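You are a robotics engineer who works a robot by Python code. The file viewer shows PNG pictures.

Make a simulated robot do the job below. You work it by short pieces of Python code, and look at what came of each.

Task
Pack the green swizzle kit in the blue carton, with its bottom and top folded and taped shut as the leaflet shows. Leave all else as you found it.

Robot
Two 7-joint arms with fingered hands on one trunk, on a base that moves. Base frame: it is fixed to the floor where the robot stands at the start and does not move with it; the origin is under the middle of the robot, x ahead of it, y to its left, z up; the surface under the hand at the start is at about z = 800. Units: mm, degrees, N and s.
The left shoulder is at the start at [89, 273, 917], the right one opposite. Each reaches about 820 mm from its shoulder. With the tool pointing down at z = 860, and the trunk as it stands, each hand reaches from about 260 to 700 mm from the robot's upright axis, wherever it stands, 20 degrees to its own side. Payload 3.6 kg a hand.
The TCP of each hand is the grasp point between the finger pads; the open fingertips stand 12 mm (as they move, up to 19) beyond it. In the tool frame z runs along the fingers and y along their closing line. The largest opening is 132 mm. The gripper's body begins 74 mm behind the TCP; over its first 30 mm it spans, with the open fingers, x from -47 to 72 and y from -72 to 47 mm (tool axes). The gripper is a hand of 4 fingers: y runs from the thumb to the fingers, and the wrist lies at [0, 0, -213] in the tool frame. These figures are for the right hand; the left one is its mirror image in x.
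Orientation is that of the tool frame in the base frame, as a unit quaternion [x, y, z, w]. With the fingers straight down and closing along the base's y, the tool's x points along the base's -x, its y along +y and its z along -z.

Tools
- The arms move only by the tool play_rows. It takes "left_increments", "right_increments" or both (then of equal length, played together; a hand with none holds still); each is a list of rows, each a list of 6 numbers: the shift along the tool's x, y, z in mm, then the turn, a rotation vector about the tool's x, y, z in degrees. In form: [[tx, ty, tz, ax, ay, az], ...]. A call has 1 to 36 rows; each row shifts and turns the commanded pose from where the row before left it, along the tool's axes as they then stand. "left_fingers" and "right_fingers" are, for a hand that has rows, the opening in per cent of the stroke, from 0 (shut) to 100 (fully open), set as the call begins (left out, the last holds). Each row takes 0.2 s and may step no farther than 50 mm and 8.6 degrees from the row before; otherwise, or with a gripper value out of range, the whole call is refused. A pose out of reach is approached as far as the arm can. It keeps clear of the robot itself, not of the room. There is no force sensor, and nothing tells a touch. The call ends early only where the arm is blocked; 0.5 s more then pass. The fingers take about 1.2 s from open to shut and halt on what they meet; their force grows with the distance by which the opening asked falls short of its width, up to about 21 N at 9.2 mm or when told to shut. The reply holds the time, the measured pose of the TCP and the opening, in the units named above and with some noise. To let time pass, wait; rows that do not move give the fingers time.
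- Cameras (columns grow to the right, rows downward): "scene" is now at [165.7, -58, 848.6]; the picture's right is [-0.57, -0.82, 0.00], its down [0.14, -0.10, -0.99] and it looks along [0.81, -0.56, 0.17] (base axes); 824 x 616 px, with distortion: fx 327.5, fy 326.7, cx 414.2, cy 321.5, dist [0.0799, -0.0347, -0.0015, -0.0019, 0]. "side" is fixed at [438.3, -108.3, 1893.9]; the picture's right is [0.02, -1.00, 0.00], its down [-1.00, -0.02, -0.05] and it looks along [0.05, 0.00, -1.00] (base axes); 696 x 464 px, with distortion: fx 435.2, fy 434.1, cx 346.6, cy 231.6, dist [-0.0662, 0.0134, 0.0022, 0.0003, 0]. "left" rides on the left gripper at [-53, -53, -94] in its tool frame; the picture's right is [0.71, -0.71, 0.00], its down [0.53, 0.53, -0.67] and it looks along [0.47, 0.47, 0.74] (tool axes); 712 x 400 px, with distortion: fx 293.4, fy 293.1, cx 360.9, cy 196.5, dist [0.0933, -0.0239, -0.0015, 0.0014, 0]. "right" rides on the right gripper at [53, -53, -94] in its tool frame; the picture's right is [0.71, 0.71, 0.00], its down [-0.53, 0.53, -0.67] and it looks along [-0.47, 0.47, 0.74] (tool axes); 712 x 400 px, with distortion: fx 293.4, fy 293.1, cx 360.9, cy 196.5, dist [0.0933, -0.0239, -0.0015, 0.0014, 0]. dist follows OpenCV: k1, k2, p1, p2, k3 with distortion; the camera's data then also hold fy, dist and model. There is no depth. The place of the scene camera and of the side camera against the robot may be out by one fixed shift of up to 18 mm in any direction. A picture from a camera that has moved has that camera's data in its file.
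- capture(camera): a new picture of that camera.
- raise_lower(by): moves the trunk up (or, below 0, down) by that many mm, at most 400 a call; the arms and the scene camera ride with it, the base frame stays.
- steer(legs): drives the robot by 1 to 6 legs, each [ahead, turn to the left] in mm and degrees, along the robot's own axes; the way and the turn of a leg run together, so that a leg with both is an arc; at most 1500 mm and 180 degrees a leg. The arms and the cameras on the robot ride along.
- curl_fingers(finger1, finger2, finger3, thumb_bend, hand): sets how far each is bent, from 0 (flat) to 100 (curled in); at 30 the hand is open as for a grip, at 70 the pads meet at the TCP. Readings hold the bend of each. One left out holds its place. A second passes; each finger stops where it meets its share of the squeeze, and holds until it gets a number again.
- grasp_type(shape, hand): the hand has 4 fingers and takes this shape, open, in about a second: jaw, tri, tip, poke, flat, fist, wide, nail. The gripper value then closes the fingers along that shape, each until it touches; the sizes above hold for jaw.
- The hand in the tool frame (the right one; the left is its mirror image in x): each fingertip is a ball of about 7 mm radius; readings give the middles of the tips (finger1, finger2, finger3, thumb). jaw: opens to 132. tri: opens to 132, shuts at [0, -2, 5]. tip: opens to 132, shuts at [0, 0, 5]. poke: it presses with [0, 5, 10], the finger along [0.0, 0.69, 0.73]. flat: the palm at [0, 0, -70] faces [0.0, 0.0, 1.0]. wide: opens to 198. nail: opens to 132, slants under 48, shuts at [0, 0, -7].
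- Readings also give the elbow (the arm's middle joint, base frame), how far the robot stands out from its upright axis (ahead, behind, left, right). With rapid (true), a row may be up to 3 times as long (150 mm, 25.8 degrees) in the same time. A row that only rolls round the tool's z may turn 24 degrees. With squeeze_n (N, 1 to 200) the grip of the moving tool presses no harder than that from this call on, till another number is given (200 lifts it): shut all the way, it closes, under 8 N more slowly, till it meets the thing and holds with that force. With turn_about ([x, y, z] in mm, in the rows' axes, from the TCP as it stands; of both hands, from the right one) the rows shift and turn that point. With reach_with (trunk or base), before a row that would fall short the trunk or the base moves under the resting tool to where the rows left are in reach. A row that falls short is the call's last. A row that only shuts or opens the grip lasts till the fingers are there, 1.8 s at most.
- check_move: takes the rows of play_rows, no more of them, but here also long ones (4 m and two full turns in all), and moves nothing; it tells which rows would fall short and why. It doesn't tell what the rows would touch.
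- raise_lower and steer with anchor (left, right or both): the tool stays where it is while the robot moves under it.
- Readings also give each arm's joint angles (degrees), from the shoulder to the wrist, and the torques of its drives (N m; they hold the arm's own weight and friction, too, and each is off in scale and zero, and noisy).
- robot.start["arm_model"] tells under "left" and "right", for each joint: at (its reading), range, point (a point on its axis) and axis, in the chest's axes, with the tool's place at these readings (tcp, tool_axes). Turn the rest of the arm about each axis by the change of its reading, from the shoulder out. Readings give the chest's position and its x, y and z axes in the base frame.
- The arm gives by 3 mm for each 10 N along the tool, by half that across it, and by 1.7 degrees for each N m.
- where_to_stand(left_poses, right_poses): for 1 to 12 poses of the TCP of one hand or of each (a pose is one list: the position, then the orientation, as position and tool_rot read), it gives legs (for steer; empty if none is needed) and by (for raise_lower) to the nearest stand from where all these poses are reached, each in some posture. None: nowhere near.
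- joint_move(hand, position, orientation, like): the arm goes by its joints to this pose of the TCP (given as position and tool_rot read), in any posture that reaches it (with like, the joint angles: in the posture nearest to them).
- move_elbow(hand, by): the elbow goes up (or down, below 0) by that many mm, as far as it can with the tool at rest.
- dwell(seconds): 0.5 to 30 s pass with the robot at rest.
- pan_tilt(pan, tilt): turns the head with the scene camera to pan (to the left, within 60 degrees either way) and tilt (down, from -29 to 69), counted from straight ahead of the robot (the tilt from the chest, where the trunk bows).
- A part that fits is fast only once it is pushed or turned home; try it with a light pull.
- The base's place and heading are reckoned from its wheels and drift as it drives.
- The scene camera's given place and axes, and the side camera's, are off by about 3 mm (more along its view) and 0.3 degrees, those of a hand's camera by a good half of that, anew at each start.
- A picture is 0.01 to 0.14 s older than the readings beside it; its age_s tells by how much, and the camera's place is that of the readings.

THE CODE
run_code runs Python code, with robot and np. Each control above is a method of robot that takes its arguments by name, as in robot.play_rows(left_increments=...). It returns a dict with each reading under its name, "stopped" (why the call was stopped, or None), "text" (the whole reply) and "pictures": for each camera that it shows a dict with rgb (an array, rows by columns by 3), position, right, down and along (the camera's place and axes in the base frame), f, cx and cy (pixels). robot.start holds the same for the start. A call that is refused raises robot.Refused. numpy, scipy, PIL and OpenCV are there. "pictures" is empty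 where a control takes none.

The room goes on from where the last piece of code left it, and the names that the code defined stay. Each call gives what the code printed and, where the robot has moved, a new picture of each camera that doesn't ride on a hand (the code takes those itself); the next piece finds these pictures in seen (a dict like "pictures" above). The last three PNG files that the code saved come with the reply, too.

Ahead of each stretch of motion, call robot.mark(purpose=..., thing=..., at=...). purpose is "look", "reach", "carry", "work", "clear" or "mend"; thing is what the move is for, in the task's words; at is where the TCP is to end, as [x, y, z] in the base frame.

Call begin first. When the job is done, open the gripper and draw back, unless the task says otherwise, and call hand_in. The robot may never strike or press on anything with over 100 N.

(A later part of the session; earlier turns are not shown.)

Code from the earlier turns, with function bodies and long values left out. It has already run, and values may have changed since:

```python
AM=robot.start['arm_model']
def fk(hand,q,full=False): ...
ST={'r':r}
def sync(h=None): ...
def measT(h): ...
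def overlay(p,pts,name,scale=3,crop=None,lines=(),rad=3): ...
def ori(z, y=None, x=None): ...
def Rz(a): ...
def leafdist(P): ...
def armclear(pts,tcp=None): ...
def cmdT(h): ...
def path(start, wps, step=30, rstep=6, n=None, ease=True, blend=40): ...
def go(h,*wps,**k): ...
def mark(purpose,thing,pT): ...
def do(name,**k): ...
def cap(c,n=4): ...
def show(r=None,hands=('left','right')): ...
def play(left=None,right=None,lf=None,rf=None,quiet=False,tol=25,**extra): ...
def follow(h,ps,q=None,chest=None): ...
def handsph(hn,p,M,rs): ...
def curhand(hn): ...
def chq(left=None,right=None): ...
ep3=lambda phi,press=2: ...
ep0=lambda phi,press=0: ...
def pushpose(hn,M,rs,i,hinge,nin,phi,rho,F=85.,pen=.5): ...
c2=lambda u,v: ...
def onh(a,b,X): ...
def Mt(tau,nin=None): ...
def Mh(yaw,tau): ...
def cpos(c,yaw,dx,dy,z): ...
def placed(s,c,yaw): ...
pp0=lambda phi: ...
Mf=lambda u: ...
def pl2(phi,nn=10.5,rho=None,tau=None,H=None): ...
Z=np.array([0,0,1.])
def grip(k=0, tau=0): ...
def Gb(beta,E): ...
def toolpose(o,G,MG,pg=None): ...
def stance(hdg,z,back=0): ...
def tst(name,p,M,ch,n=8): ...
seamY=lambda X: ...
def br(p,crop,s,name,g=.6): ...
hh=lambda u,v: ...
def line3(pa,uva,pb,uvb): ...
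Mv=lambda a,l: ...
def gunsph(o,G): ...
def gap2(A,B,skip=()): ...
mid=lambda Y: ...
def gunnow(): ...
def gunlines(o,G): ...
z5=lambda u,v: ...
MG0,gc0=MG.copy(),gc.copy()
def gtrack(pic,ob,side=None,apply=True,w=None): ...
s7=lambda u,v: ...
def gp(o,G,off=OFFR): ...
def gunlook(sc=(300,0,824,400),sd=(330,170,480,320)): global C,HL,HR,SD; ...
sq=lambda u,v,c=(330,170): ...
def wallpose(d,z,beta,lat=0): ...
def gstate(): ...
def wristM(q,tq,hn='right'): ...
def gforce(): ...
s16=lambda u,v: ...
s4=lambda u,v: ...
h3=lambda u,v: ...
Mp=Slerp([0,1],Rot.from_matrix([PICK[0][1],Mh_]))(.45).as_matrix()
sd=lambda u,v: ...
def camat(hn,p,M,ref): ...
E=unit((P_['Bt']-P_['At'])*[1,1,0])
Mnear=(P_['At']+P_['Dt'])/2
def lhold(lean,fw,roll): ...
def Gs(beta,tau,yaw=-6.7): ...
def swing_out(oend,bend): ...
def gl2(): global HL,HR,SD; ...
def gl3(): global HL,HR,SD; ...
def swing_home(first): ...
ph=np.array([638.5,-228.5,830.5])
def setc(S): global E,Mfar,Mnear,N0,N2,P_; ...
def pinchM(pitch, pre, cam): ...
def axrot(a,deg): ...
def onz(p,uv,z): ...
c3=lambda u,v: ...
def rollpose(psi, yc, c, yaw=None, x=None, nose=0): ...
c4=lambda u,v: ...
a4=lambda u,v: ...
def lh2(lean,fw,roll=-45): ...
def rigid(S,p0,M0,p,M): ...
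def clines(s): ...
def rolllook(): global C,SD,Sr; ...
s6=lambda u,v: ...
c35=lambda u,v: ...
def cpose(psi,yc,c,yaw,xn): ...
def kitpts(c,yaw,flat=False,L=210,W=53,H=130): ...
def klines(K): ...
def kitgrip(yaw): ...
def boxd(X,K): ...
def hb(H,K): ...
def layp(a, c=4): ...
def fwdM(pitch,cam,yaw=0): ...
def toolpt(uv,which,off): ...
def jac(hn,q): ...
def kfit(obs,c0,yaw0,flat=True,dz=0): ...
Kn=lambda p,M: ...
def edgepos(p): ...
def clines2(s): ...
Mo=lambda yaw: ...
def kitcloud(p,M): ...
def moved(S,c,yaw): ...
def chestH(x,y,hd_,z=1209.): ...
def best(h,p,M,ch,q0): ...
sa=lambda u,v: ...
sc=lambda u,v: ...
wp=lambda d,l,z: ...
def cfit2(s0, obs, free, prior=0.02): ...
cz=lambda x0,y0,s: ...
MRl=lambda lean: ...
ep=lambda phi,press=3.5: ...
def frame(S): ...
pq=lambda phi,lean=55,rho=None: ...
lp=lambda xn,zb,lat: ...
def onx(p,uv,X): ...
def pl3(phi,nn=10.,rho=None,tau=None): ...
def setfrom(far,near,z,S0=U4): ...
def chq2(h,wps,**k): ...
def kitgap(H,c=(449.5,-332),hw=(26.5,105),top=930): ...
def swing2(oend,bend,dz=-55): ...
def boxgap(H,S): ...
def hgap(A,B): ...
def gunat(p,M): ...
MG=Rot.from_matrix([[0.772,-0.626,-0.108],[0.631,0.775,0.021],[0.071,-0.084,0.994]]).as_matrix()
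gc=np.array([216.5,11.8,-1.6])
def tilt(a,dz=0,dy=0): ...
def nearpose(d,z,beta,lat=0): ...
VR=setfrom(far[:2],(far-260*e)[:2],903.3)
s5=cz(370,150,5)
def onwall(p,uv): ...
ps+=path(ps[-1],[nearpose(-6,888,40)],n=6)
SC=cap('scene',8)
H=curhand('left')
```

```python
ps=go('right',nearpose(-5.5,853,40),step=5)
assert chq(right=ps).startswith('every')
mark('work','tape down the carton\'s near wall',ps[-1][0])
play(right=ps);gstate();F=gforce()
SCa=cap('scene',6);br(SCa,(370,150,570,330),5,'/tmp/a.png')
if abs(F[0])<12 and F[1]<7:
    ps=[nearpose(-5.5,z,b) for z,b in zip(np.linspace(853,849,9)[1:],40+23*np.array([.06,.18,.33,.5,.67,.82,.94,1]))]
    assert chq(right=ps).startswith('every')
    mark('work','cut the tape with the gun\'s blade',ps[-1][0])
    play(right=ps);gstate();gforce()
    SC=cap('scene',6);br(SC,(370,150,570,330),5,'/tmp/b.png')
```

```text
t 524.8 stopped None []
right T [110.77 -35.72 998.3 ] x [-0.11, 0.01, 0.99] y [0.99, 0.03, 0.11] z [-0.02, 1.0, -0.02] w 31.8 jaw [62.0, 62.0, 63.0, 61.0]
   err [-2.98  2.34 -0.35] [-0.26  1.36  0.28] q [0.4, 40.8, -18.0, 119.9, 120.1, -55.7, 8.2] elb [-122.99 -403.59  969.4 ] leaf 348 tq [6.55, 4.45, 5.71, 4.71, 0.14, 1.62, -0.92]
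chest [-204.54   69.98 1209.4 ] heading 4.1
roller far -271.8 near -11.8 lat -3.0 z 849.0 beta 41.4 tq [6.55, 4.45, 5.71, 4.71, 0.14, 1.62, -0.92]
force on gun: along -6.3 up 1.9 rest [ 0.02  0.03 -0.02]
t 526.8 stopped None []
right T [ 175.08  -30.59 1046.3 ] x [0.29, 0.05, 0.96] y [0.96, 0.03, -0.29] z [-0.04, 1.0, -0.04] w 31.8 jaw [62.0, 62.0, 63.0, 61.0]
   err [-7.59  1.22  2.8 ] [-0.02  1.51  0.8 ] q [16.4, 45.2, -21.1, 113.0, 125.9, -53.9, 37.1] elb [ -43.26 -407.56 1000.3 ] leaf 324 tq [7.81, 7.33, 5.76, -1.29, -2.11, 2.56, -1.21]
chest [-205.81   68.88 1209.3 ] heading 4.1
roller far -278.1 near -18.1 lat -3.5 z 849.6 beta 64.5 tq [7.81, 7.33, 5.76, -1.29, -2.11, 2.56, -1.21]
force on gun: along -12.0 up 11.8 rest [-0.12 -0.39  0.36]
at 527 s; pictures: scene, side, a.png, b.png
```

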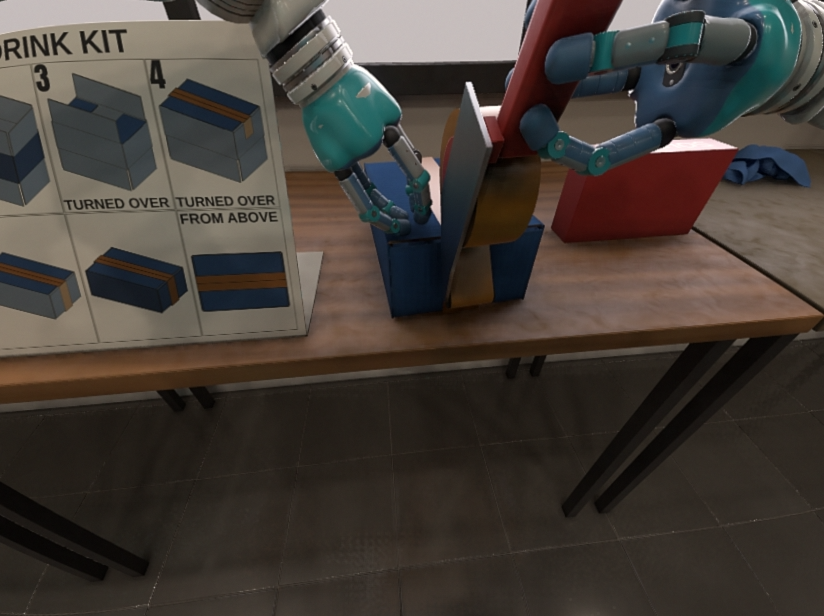

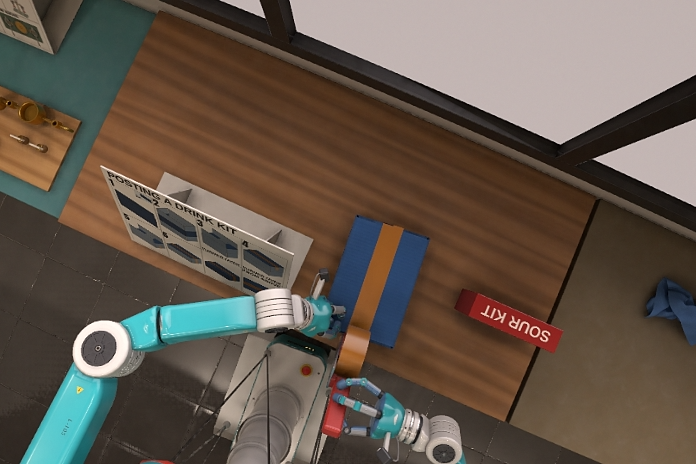

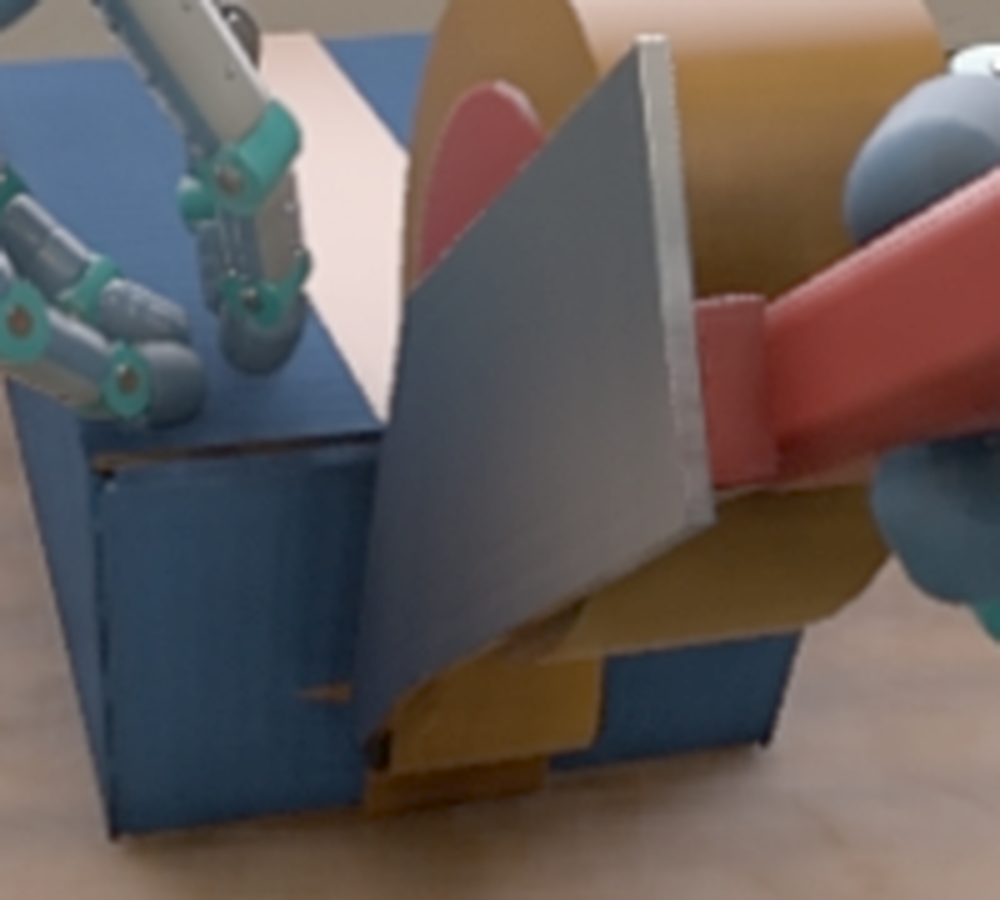

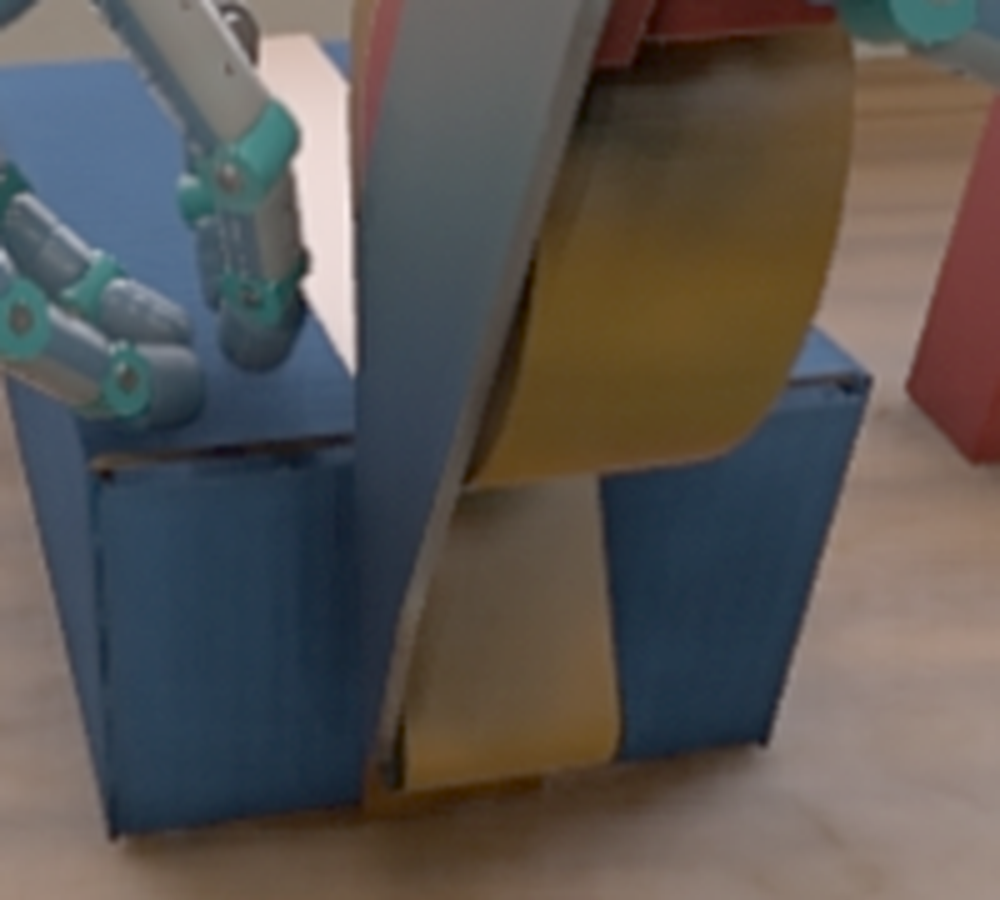

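```python
ps=go('right',nearpose(-36,853,63),nearpose(-52,880,63),step=11,blend=12)
assert chq(right=ps).startswith('every')
mark('clear','tape gun off the carton',ps[-1][0])
play(right=ps);gstate();F=gforce()
SC=cap('scene',6);br(SC,(370,150,570,330),5,'/tmp/b.png')
SD=cap('side',6);br(SD,(300,290,420,390),8,'/tmp/a.png')
HR=cap('right',6);br(HR,(290,150,490,330),5,'/tmp/c.png')
```

```text
t 528.8 stopped None []
right T [ 137.04  -35.18 1074.6 ] x [0.26, 0.05, 0.96] y [0.96, 0.01, -0.26] z [-0.03, 1.0, -0.04] w 31.2 jaw [63.0, 62.0, 63.0, 61.0]
   err [0.69 0.84 0.1 ] [-0.18  0.06 -0.17] q [11.7, 50.4, -18.7, 124.9, 124.9, -48.1, 41.3] elb [ -65.6  -436.39 1017.1 ] leaf 356 tq [7.95, 6.19, 5.46, 4.1, 0.92, 0.65, -0.33]
chest [-203.3    70.63 1208.4 ] heading 4.1
roller far -311.5 near -51.5 lat 0.1 z 880.0 beta 63.1 tq [7.95, 6.19, 5.46, 4.1, 0.92, 0.65, -0.33]
force on gun: along 0.1 up -0.7 rest [ 0.04  0.12 -0.11]
at 529 s; pictures: scene, side, b.png, a.png, c.png
```

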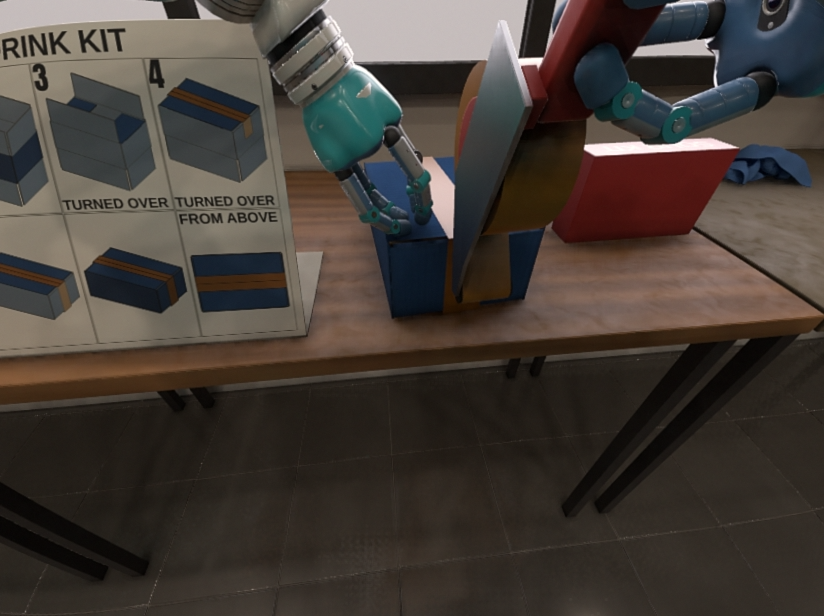

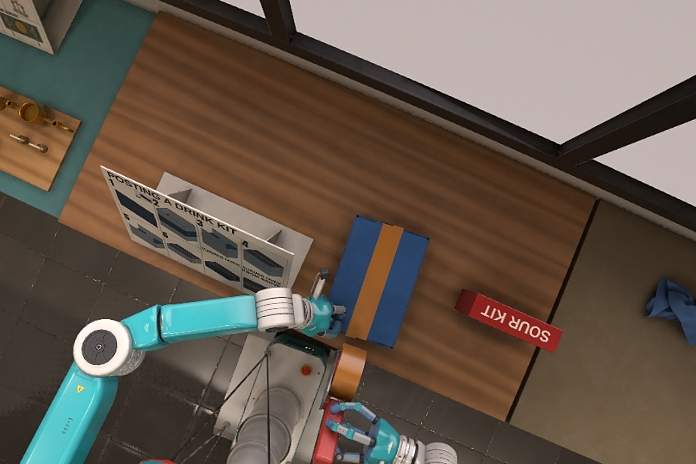

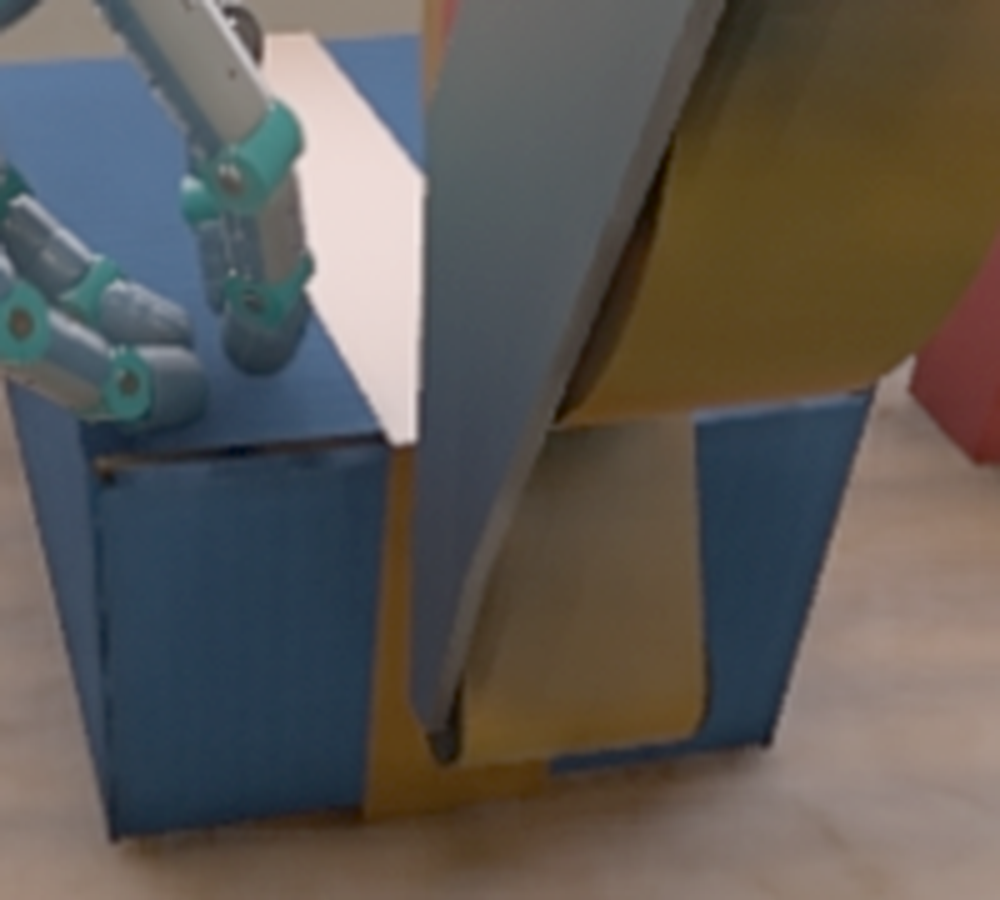

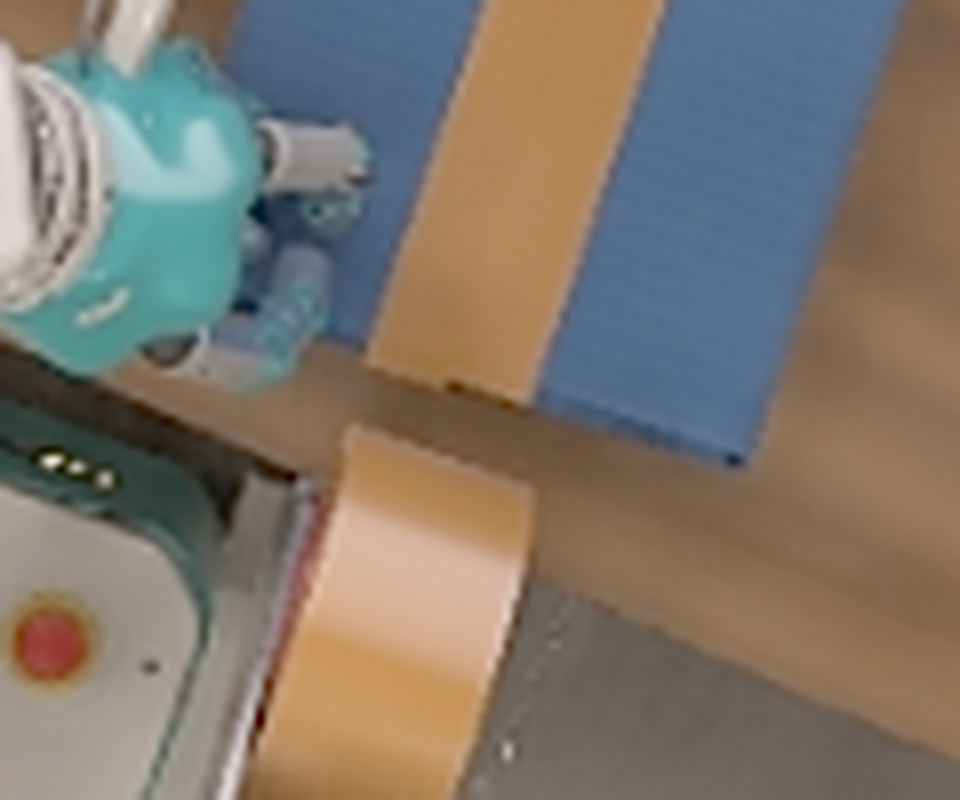

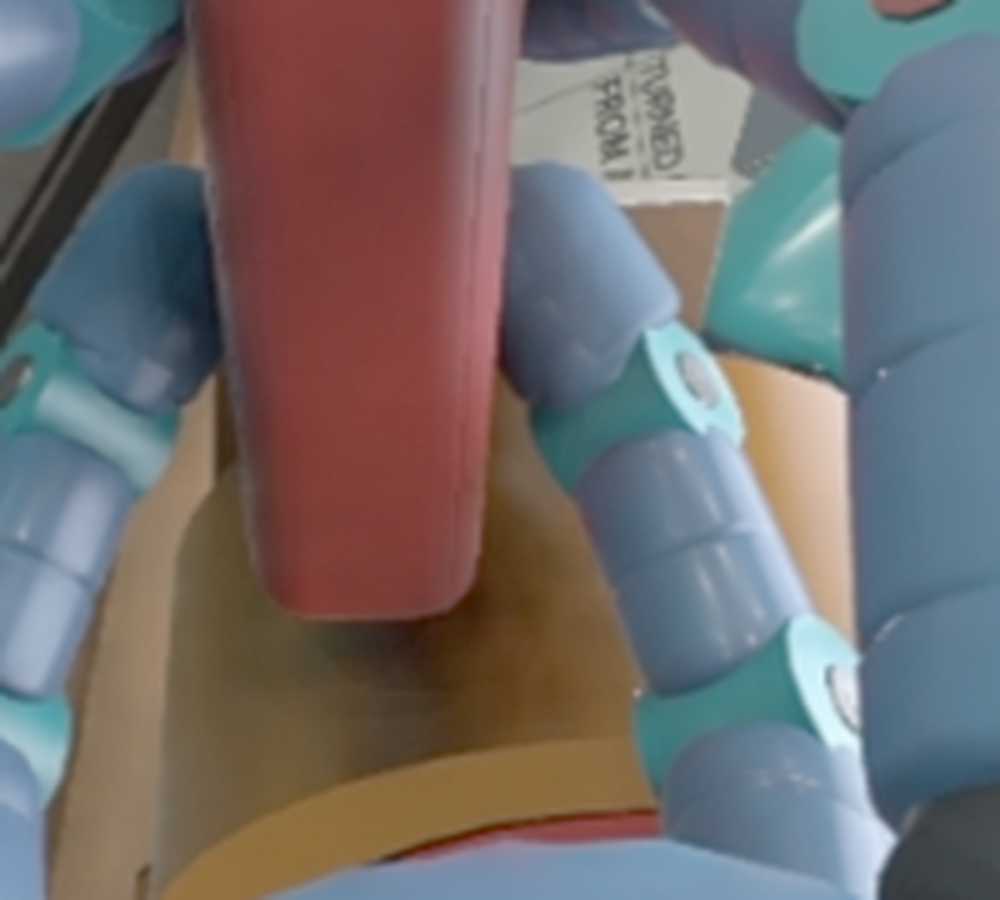

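```python
o,G=gtrack(HR,dict(plate=z5(730,184),hl=z5(297,616),hr=z5(455,611),apex=z5(630,738)),side=[(SC,[0,0,27],s5(443,705)),(SC,[0,0,-27],s5(700,680))],apply=True)
gstate()
ch=chestH(35.5,87,4.1)
qL=np.array(ST['r']['left_joint angles']);qR=np.array(ST['r']['right_joint angles'])
print('shoulders',(fk('left',qL,True)[2]@ch[1].T+ch[0])[1],(fk('right',qR,True)[2]@ch[1].T+ch[0])[1])
print(np.array(AM['left']['range']).T,np.array(AM['right']['range']).T)
for roll in (-135,-45,45,135):
    for p,yw in (((385,-12,908),5),((560,100,908),22)):
        M=Rz(yw+roll)@ori([0,0,-1],x=[-1,0,0])
        print('L',roll,p,best('left',p,M,ch,qL),'cam',(M@[-53,-53,0]).round(0))
for roll in (-135,-45,45,135):
    for p,yw in (((385,-12,908),5),((560,100,908),22)):
        M=Rz(yw+roll)@ori([0,0,-1],x=[-1,0,0])
        print('R',roll,p,best('right',p,M,ch,[40,20,-20,60,90,-30,0]),'cam',(M@[53,-53,0]).round(0))
```

```text
in hand rot [ 2.7  3.1 -1.3] shift [3.  0.6 0.5] res [ 0.6  1.1 -1.9  0.8  1.3  0.2 -0.1 -1.6 -0.5  0.9  0.2 -1.1]
roller far -320.5 near -60.5 lat -0.9 z 877.9 beta 65.3 tq [7.95, 6.19, 5.46, 4.1, 0.92, 0.65, -0.33]
shoulders [  54.53  367.28 1223.85] [  77.85 -193.21 1210.45]
[[ -66.  -23. -147.    2. -164. -115. -172.]
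 [ 170.  147.  147.  144.  164.  115.  172.]] [[ -66.  -23. -147.    2. -164. -115. -172.]
 [ 170.  147.  147.  144.  164.  115.  172.]]
L -135 (385, -12, 908) e0 q[87, -1, -83, 75, -96, 80, -131] leaf91 d513 cam [-75.  -7.   0.]
L -135 (560, 100, 908) e0 q[85, 4, -80, 42, -92, 79, -153] leaf93 d580 cam [-69. -28.   0.]
L -45 (385, -12, 908) e0 q[89, -1, -85, 75, -94, 77, -41] leaf96 d513 cam [  7. -75.   0.]
L -45 (560, 100, 908) e0 q[86, 4, -82, 42, -90, 79, -63] leaf95 d581 cam [ 28. -69.   0.]
L 45 (385, -12, 908) e0 q[89, -1, -85, 75, -94, 77, 49] leaf96 d513 cam [75.  7.  0.]
L 45 (560, 100, 908) e0 q[86, 4, -83, 43, -89, 78, 27] leaf96 d580 cam [69. 28.  0.]
L 135 (385, -12, 908) e0 q[84, -2, -80, 75, -101, 83, 138] leaf84 d513 cam [-7. 75.  0.]
L 135 (560, 100, 908) e0 q[85, 4, -79, 42, -93, 80, 117] leaf92 d580 cam [-28.  69.   0.]
R -135 (385, -12, 908) e0 q[43, 28, -47, 118, 56, -114, 120] leaf174 d360 cam [-7. 75.  0.]
R -135 (560, 100, 908) e0 q[66, 5, -43, 55, 49, -99, 76] leaf171 d559 cam [-28.  69.   0.]
R -45 (385, -12, 908) e0 q[55, 37, -61, 118, 66, -100, 39] leaf174 d358 cam [-75.  -7.   0.]
R -45 (560, 100, 908) e0 q[75, 12, -64, 55, 71, -88, -8] leaf174 d558 cam [-69. -28.   0.]
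R 45 (385, -12, 908) e0 q[55, 37, -61, 118, 66, -100, -51] leaf174 d358 cam [  7. -75.   0.]
R 45 (560, 100, 908) e0 q[73, 11, -60, 55, 67, -90, -98] leaf174 d558 cam [ 28. -69.   0.]
R 135 (385, -12, 908) e55 q[3, -23, -18, 122, -28, -115, 137] leaf176 d343 cam [75.  7.  0.]
R 135 (560, 100, 908) e0 q[59, -20, 10, 55, -13, -108, 139] leaf132 d560 cam [69. 28.  0.]
at 529 s; pictures: none, as the robot has not moved
```

```python
Ghome=Mp@MG0.T;print('Ghome',Ghome.round(3),'o',ph-Ghome@gc0, 'Gs-90',Gs(-90,0,0).round(2))
ML1=lhold(15,0,-45);pL1=np.array([305,35,1015.])
PL=go('left',(cmdT('left')[0]+[0,3,45],None),(pL1,ML1),n=12,blend=25)
pR1=np.array([205,-150,1165.]);MR1=Gs(48,64,2)@MG
PR=go('right',(cmdT('right')[0]+[0,-20,55],Gs(62,86,5)@MG),(pR1,MR1),n=12,blend=30)
print(chq(left=PL,right=PR))
for (pl,Ml),(pr,Mr) in zip(PL,PR):
    H=handsph('left',pl,Ml,13);Gn=gunat(pr,Mr);HRs=handsph('right',pr,Mr,20)
    print(hgap(H,Gn),hgap(H,HRs),boxgap(Gn,VR),round((leafdist(H[0])-H[1]).min()))
fw=np.array([np.cos(np.radians(4.1)),np.sin(np.radians(4.1)),0])
fl=follow('left',PL);fr=follow('right',PR);print(fl[-1][0],fr[-1][0],fl[-1][2][3],fr[-1][2][3])
for d in range(0,241,40):
    H=handsph('left',pL1+d*fw,ML1,13);Gn=gunat(pR1+d*fw,MR1)
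    print(d,round((leafdist(H[0])-H[1]).min()),round(armclear(fl[-1][2]+d*fw,pL1+d*fw)),boxgap(Gn,VR),kitgap(Gn),'roller',(pR1+d*fw-MR1@MG.T@gc).round())
```

```text
Ghome [[-0.01 -1.   -0.02]
 [-1.    0.01  0.07]
 [-0.07  0.02 -1.  ]] o [653.66 -15.76 847.28] Gs-90 [[-0. -1.  0.]
 [-1.  0.  0.]
 [-0.  0. -1.]]
every row is in reach
(25, 'f3.4', 'plate') (141, 'f3.7', 'f2.1') (41, 'blade') 54
(31, 'f3.4', 'plate') (147, 'f3.7', 'f2.1') (42, 'blade') 53
(40, 'f3.4', 'plate') (153, 'f3.7', 'f2.1') (41, 'roller') 52
(51, 'f3.4', 'plate') (157, 'f3.7', 'f2.0') (40, 'roller') 52
(64, 'f3.4', 'plate') (159, 'f3.7', 'f2.0') (40, 'roller') 54
(80, 'f3.4', 'plate') (161, 'f3.7', 'f2.0') (41, 'roller') 57
(90, 'f3.4', 'hub') (162, 'f3.7', 'f2.0') (46, 'roller') 61
(101, 'f3.4', 'hub') (164, 'f3.7', 'f2.0') (59, 'roller') 65
(112, 'f3.4', 'hub') (167, 'f3.7', 'f2.0') (78, 'roller') 70
(125, 'f3.4', 'hub') (170, 'palm', 'f2.0') (100, 'roller') 76
(136, 'f3.4', 'hub') (174, 'palm', 'f2.0') (120, 'roller') 82
(141, 'f3.4', 'hub') (175, 'palm', 'f2.0') (130, 'roller') 85
[ 90.96  14.05 -73.38  60.22 -83.77  75.65  18.91] [ 27.87  71.17  -5.53 113.51 128.62 -69.24  40.45] [ 129.17  323.48 1224.92] [ -25.09 -484.4  1140.58]
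0 85 141 (130, 'roller') (106, 'roller') roller [ 339. -218. 1017.]
40 74 119 (130, 'roller') (83, 'roller') roller [ 379. -215. 1017.]
80 61 105 (131, 'roller') (72, 'roller') roller [ 418. -212. 1017.]
120 60 104 (131, 'roller') (73, 'roller') roller [ 458. -210. 1017.]
160 74 118 (132, 'roller') (77, 'roller') roller [ 498. -207. 1017.]
200 96 142 (132, 'roller') (95, 'roller') roller [ 538. -204. 1017.]
240 127 156 (135, 'roller') (123, 'roller') roller [ 578. -201. 1017.]
at 529 s; pictures: scene, side
```

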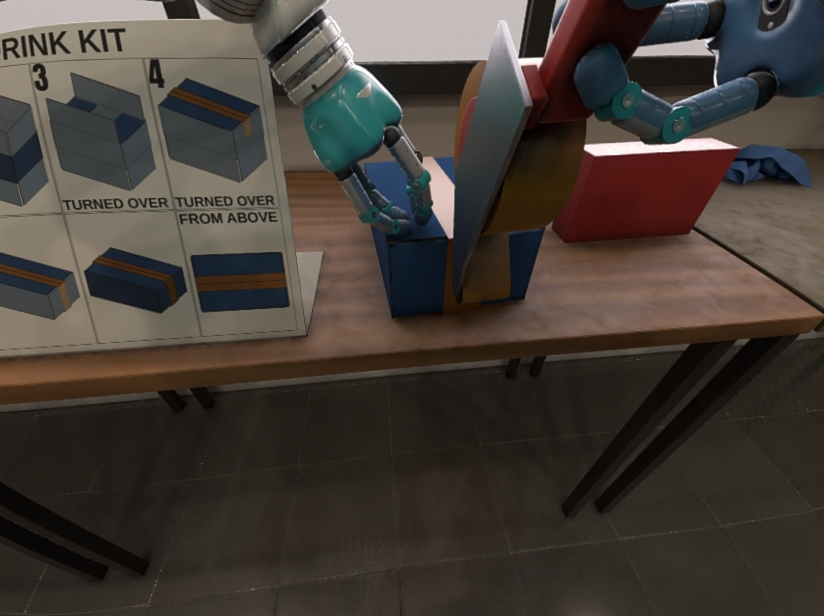

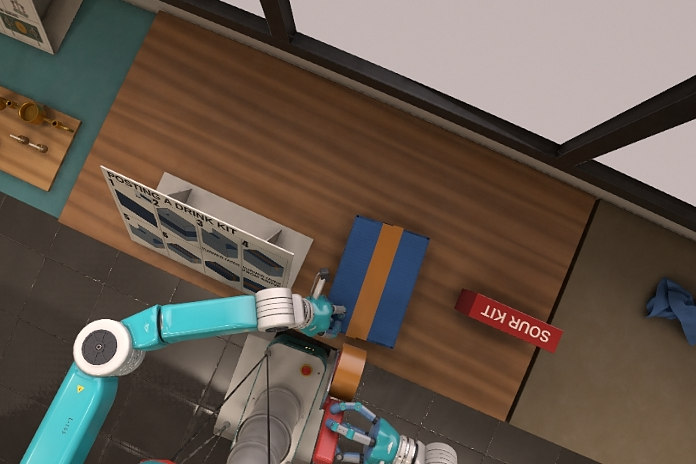

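```python
pR1=np.array([205,-140,1140.])
PR=go('right',(cmdT('right')[0]+[0,-15,50],Gs(62,86,5)@MG),(pR1,MR1),n=11,blend=30)
PL=go('left',(cmdT('left')[0]+[0,3,45],None),(pL1,ML1),n=11,blend=25)
for d in (80,120,160):
    Gn=gunat(pR1+d*fw,MR1);print(boxgap(Gn,VR),kitgap(Gn))
assert chq(left=PL,right=PR).startswith('every')
mark('clear','left hand off the carton, tape gun up towards its place',pR1)
play(left=PL,right=PR)
SCn=cap('scene',8);br(SCn,(370,150,570,330),5,'/tmp/a.png')
SDn=cap('side',6)
```

```text
(106, 'roller') (54, 'roller')
(107, 'roller') (55, 'roller')
(107, 'roller') (60, 'roller')
t 532.2 stopped None []
left T [ 305.05   35.12 1013.7 ] x [-0.64, -0.74, 0.18] y [-0.77, 0.62, -0.18] z [0.02, -0.26, -0.97] w 13.5 jaw [66.0, 66.0, 66.0, 66.0]
   err [ 0.05  0.12 -1.3 ] [-0.11 -0.03 -0.04] q [90.8, 14.6, -73.4, 61.1, -83.7, 75.4, 19.2] elb [ 130.45  325.   1224.3 ] leaf 141 tq [14.59, 4.22, 4.62, -0.31, 0.06, -0.12, 0.1]
right T [ 203.4  -137.59 1138.2 ] x [-0.05, 0.45, 0.89] y [1.0, -0.02, 0.06] z [0.04, 0.89, -0.45] w 31.1 jaw [63.0, 62.0, 63.0, 61.0]
   err [-1.6   2.41 -1.8 ] [-0.08  0.09 -0.  ] q [25.9, 69.2, -7.4, 115.8, 125.3, -66.7, 40.1] elb [ -25.25 -481.41 1127.4 ] leaf 429 tq [9.48, 9.81, 7.02, 1.29, 0.65, 1.1, -0.31]
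chest [-203.25   69.78 1208.7 ] heading 4.1
at 532 s; pictures: scene, side, a.png
```

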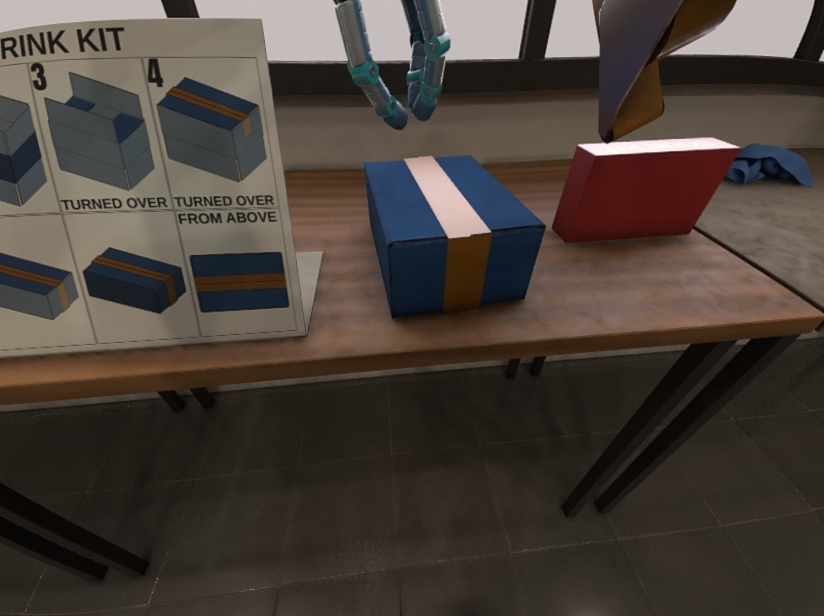

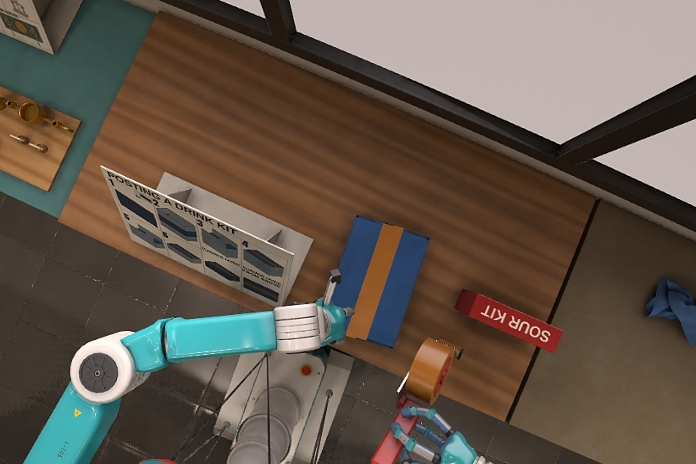

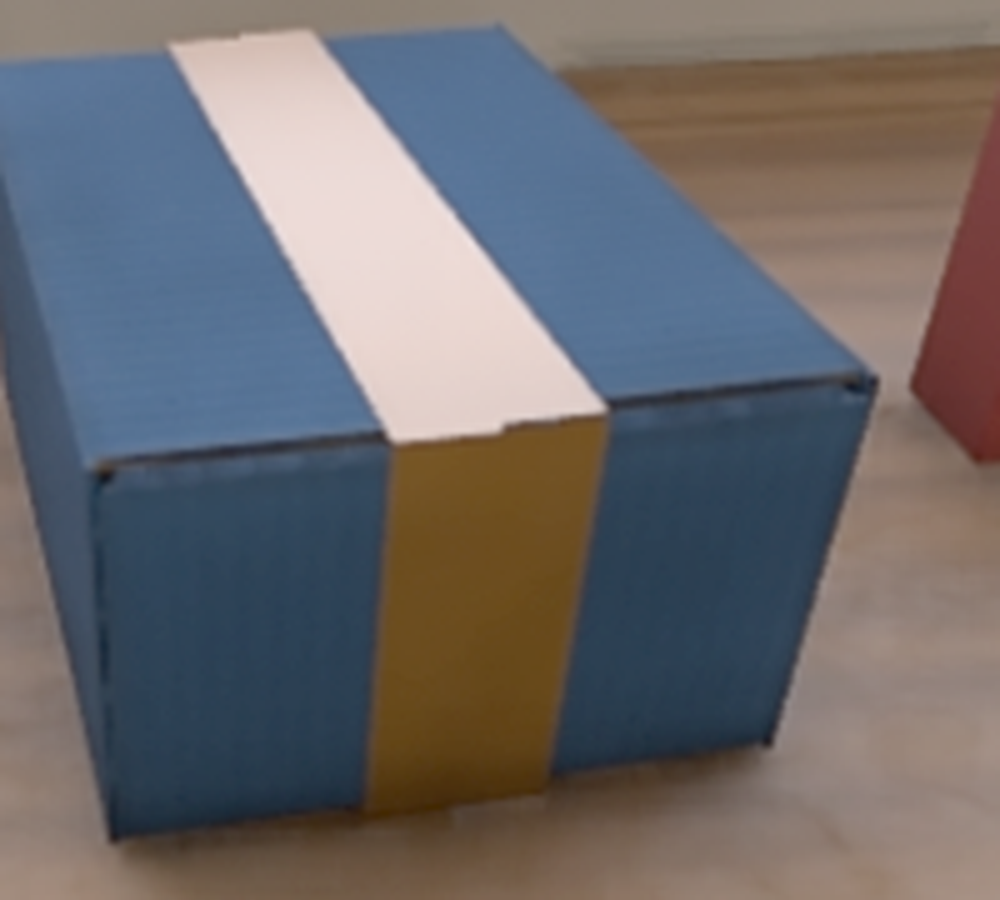

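```python
mark('carry','tape gun towards its place',pR1+240*fw)
r=do('steer',legs=[[240,0]]);sync();show()
HL=cap('left',6);SD=cap('side',6);SC=cap('scene',6);HR=cap('right',6)
br(HL,(0,0,712,400),2,'/tmp/a.png')
overlay(HL,[],'/tmp/b.png',scale=2,lines=clines2(VR))
p,M=measT('left');t=np.array(ST['r']['left_fingertips'])
overlay(SD,[p+M@v for v in t]+[measT('right')[0]],'/tmp/c.png',scale=4,crop=(290,130,540,360),lines=clines2(VR)+gunlines(*gunnow()))
```

```text
t 534.5 stopped None []
left T [ 543.89   51.54 1014.1 ] x [-0.64, -0.74, 0.19] y [-0.76, 0.62, -0.19] z [0.02, -0.26, -0.96] w 13.5 jaw [66.0, 66.0, 66.0, 66.0]
   err [0. 0. 0.] [0. 0. 0.] q [90.9, 14.5, -73.4, 61.0, -83.7, 75.5, 19.2] elb [ 370.12  340.03 1222.6 ] leaf 157 tq [14.25, 4.07, 4.69, -0.32, 0.02, -0.22, 0.04]
right T [ 441.07 -122.23 1138.3 ] x [-0.04, 0.45, 0.89] y [1.0, -0.02, 0.06] z [0.05, 0.89, -0.45] w 31.2 jaw [63.0, 62.0, 63.0, 61.0]
   err [0. 0. 0.] [0. 0. 0.] q [25.9, 69.2, -7.5, 115.8, 125.3, -66.6, 40.1] elb [ 210.35 -467.83 1128.  ] leaf 368 tq [9.32, 9.04, 6.81, 1.32, 0.58, 1.14, -0.36]
chest [  35.91   86.44 1208.7 ] heading 3.8
at 535 s; pictures: scene, side, a.png, b.png, c.png
```

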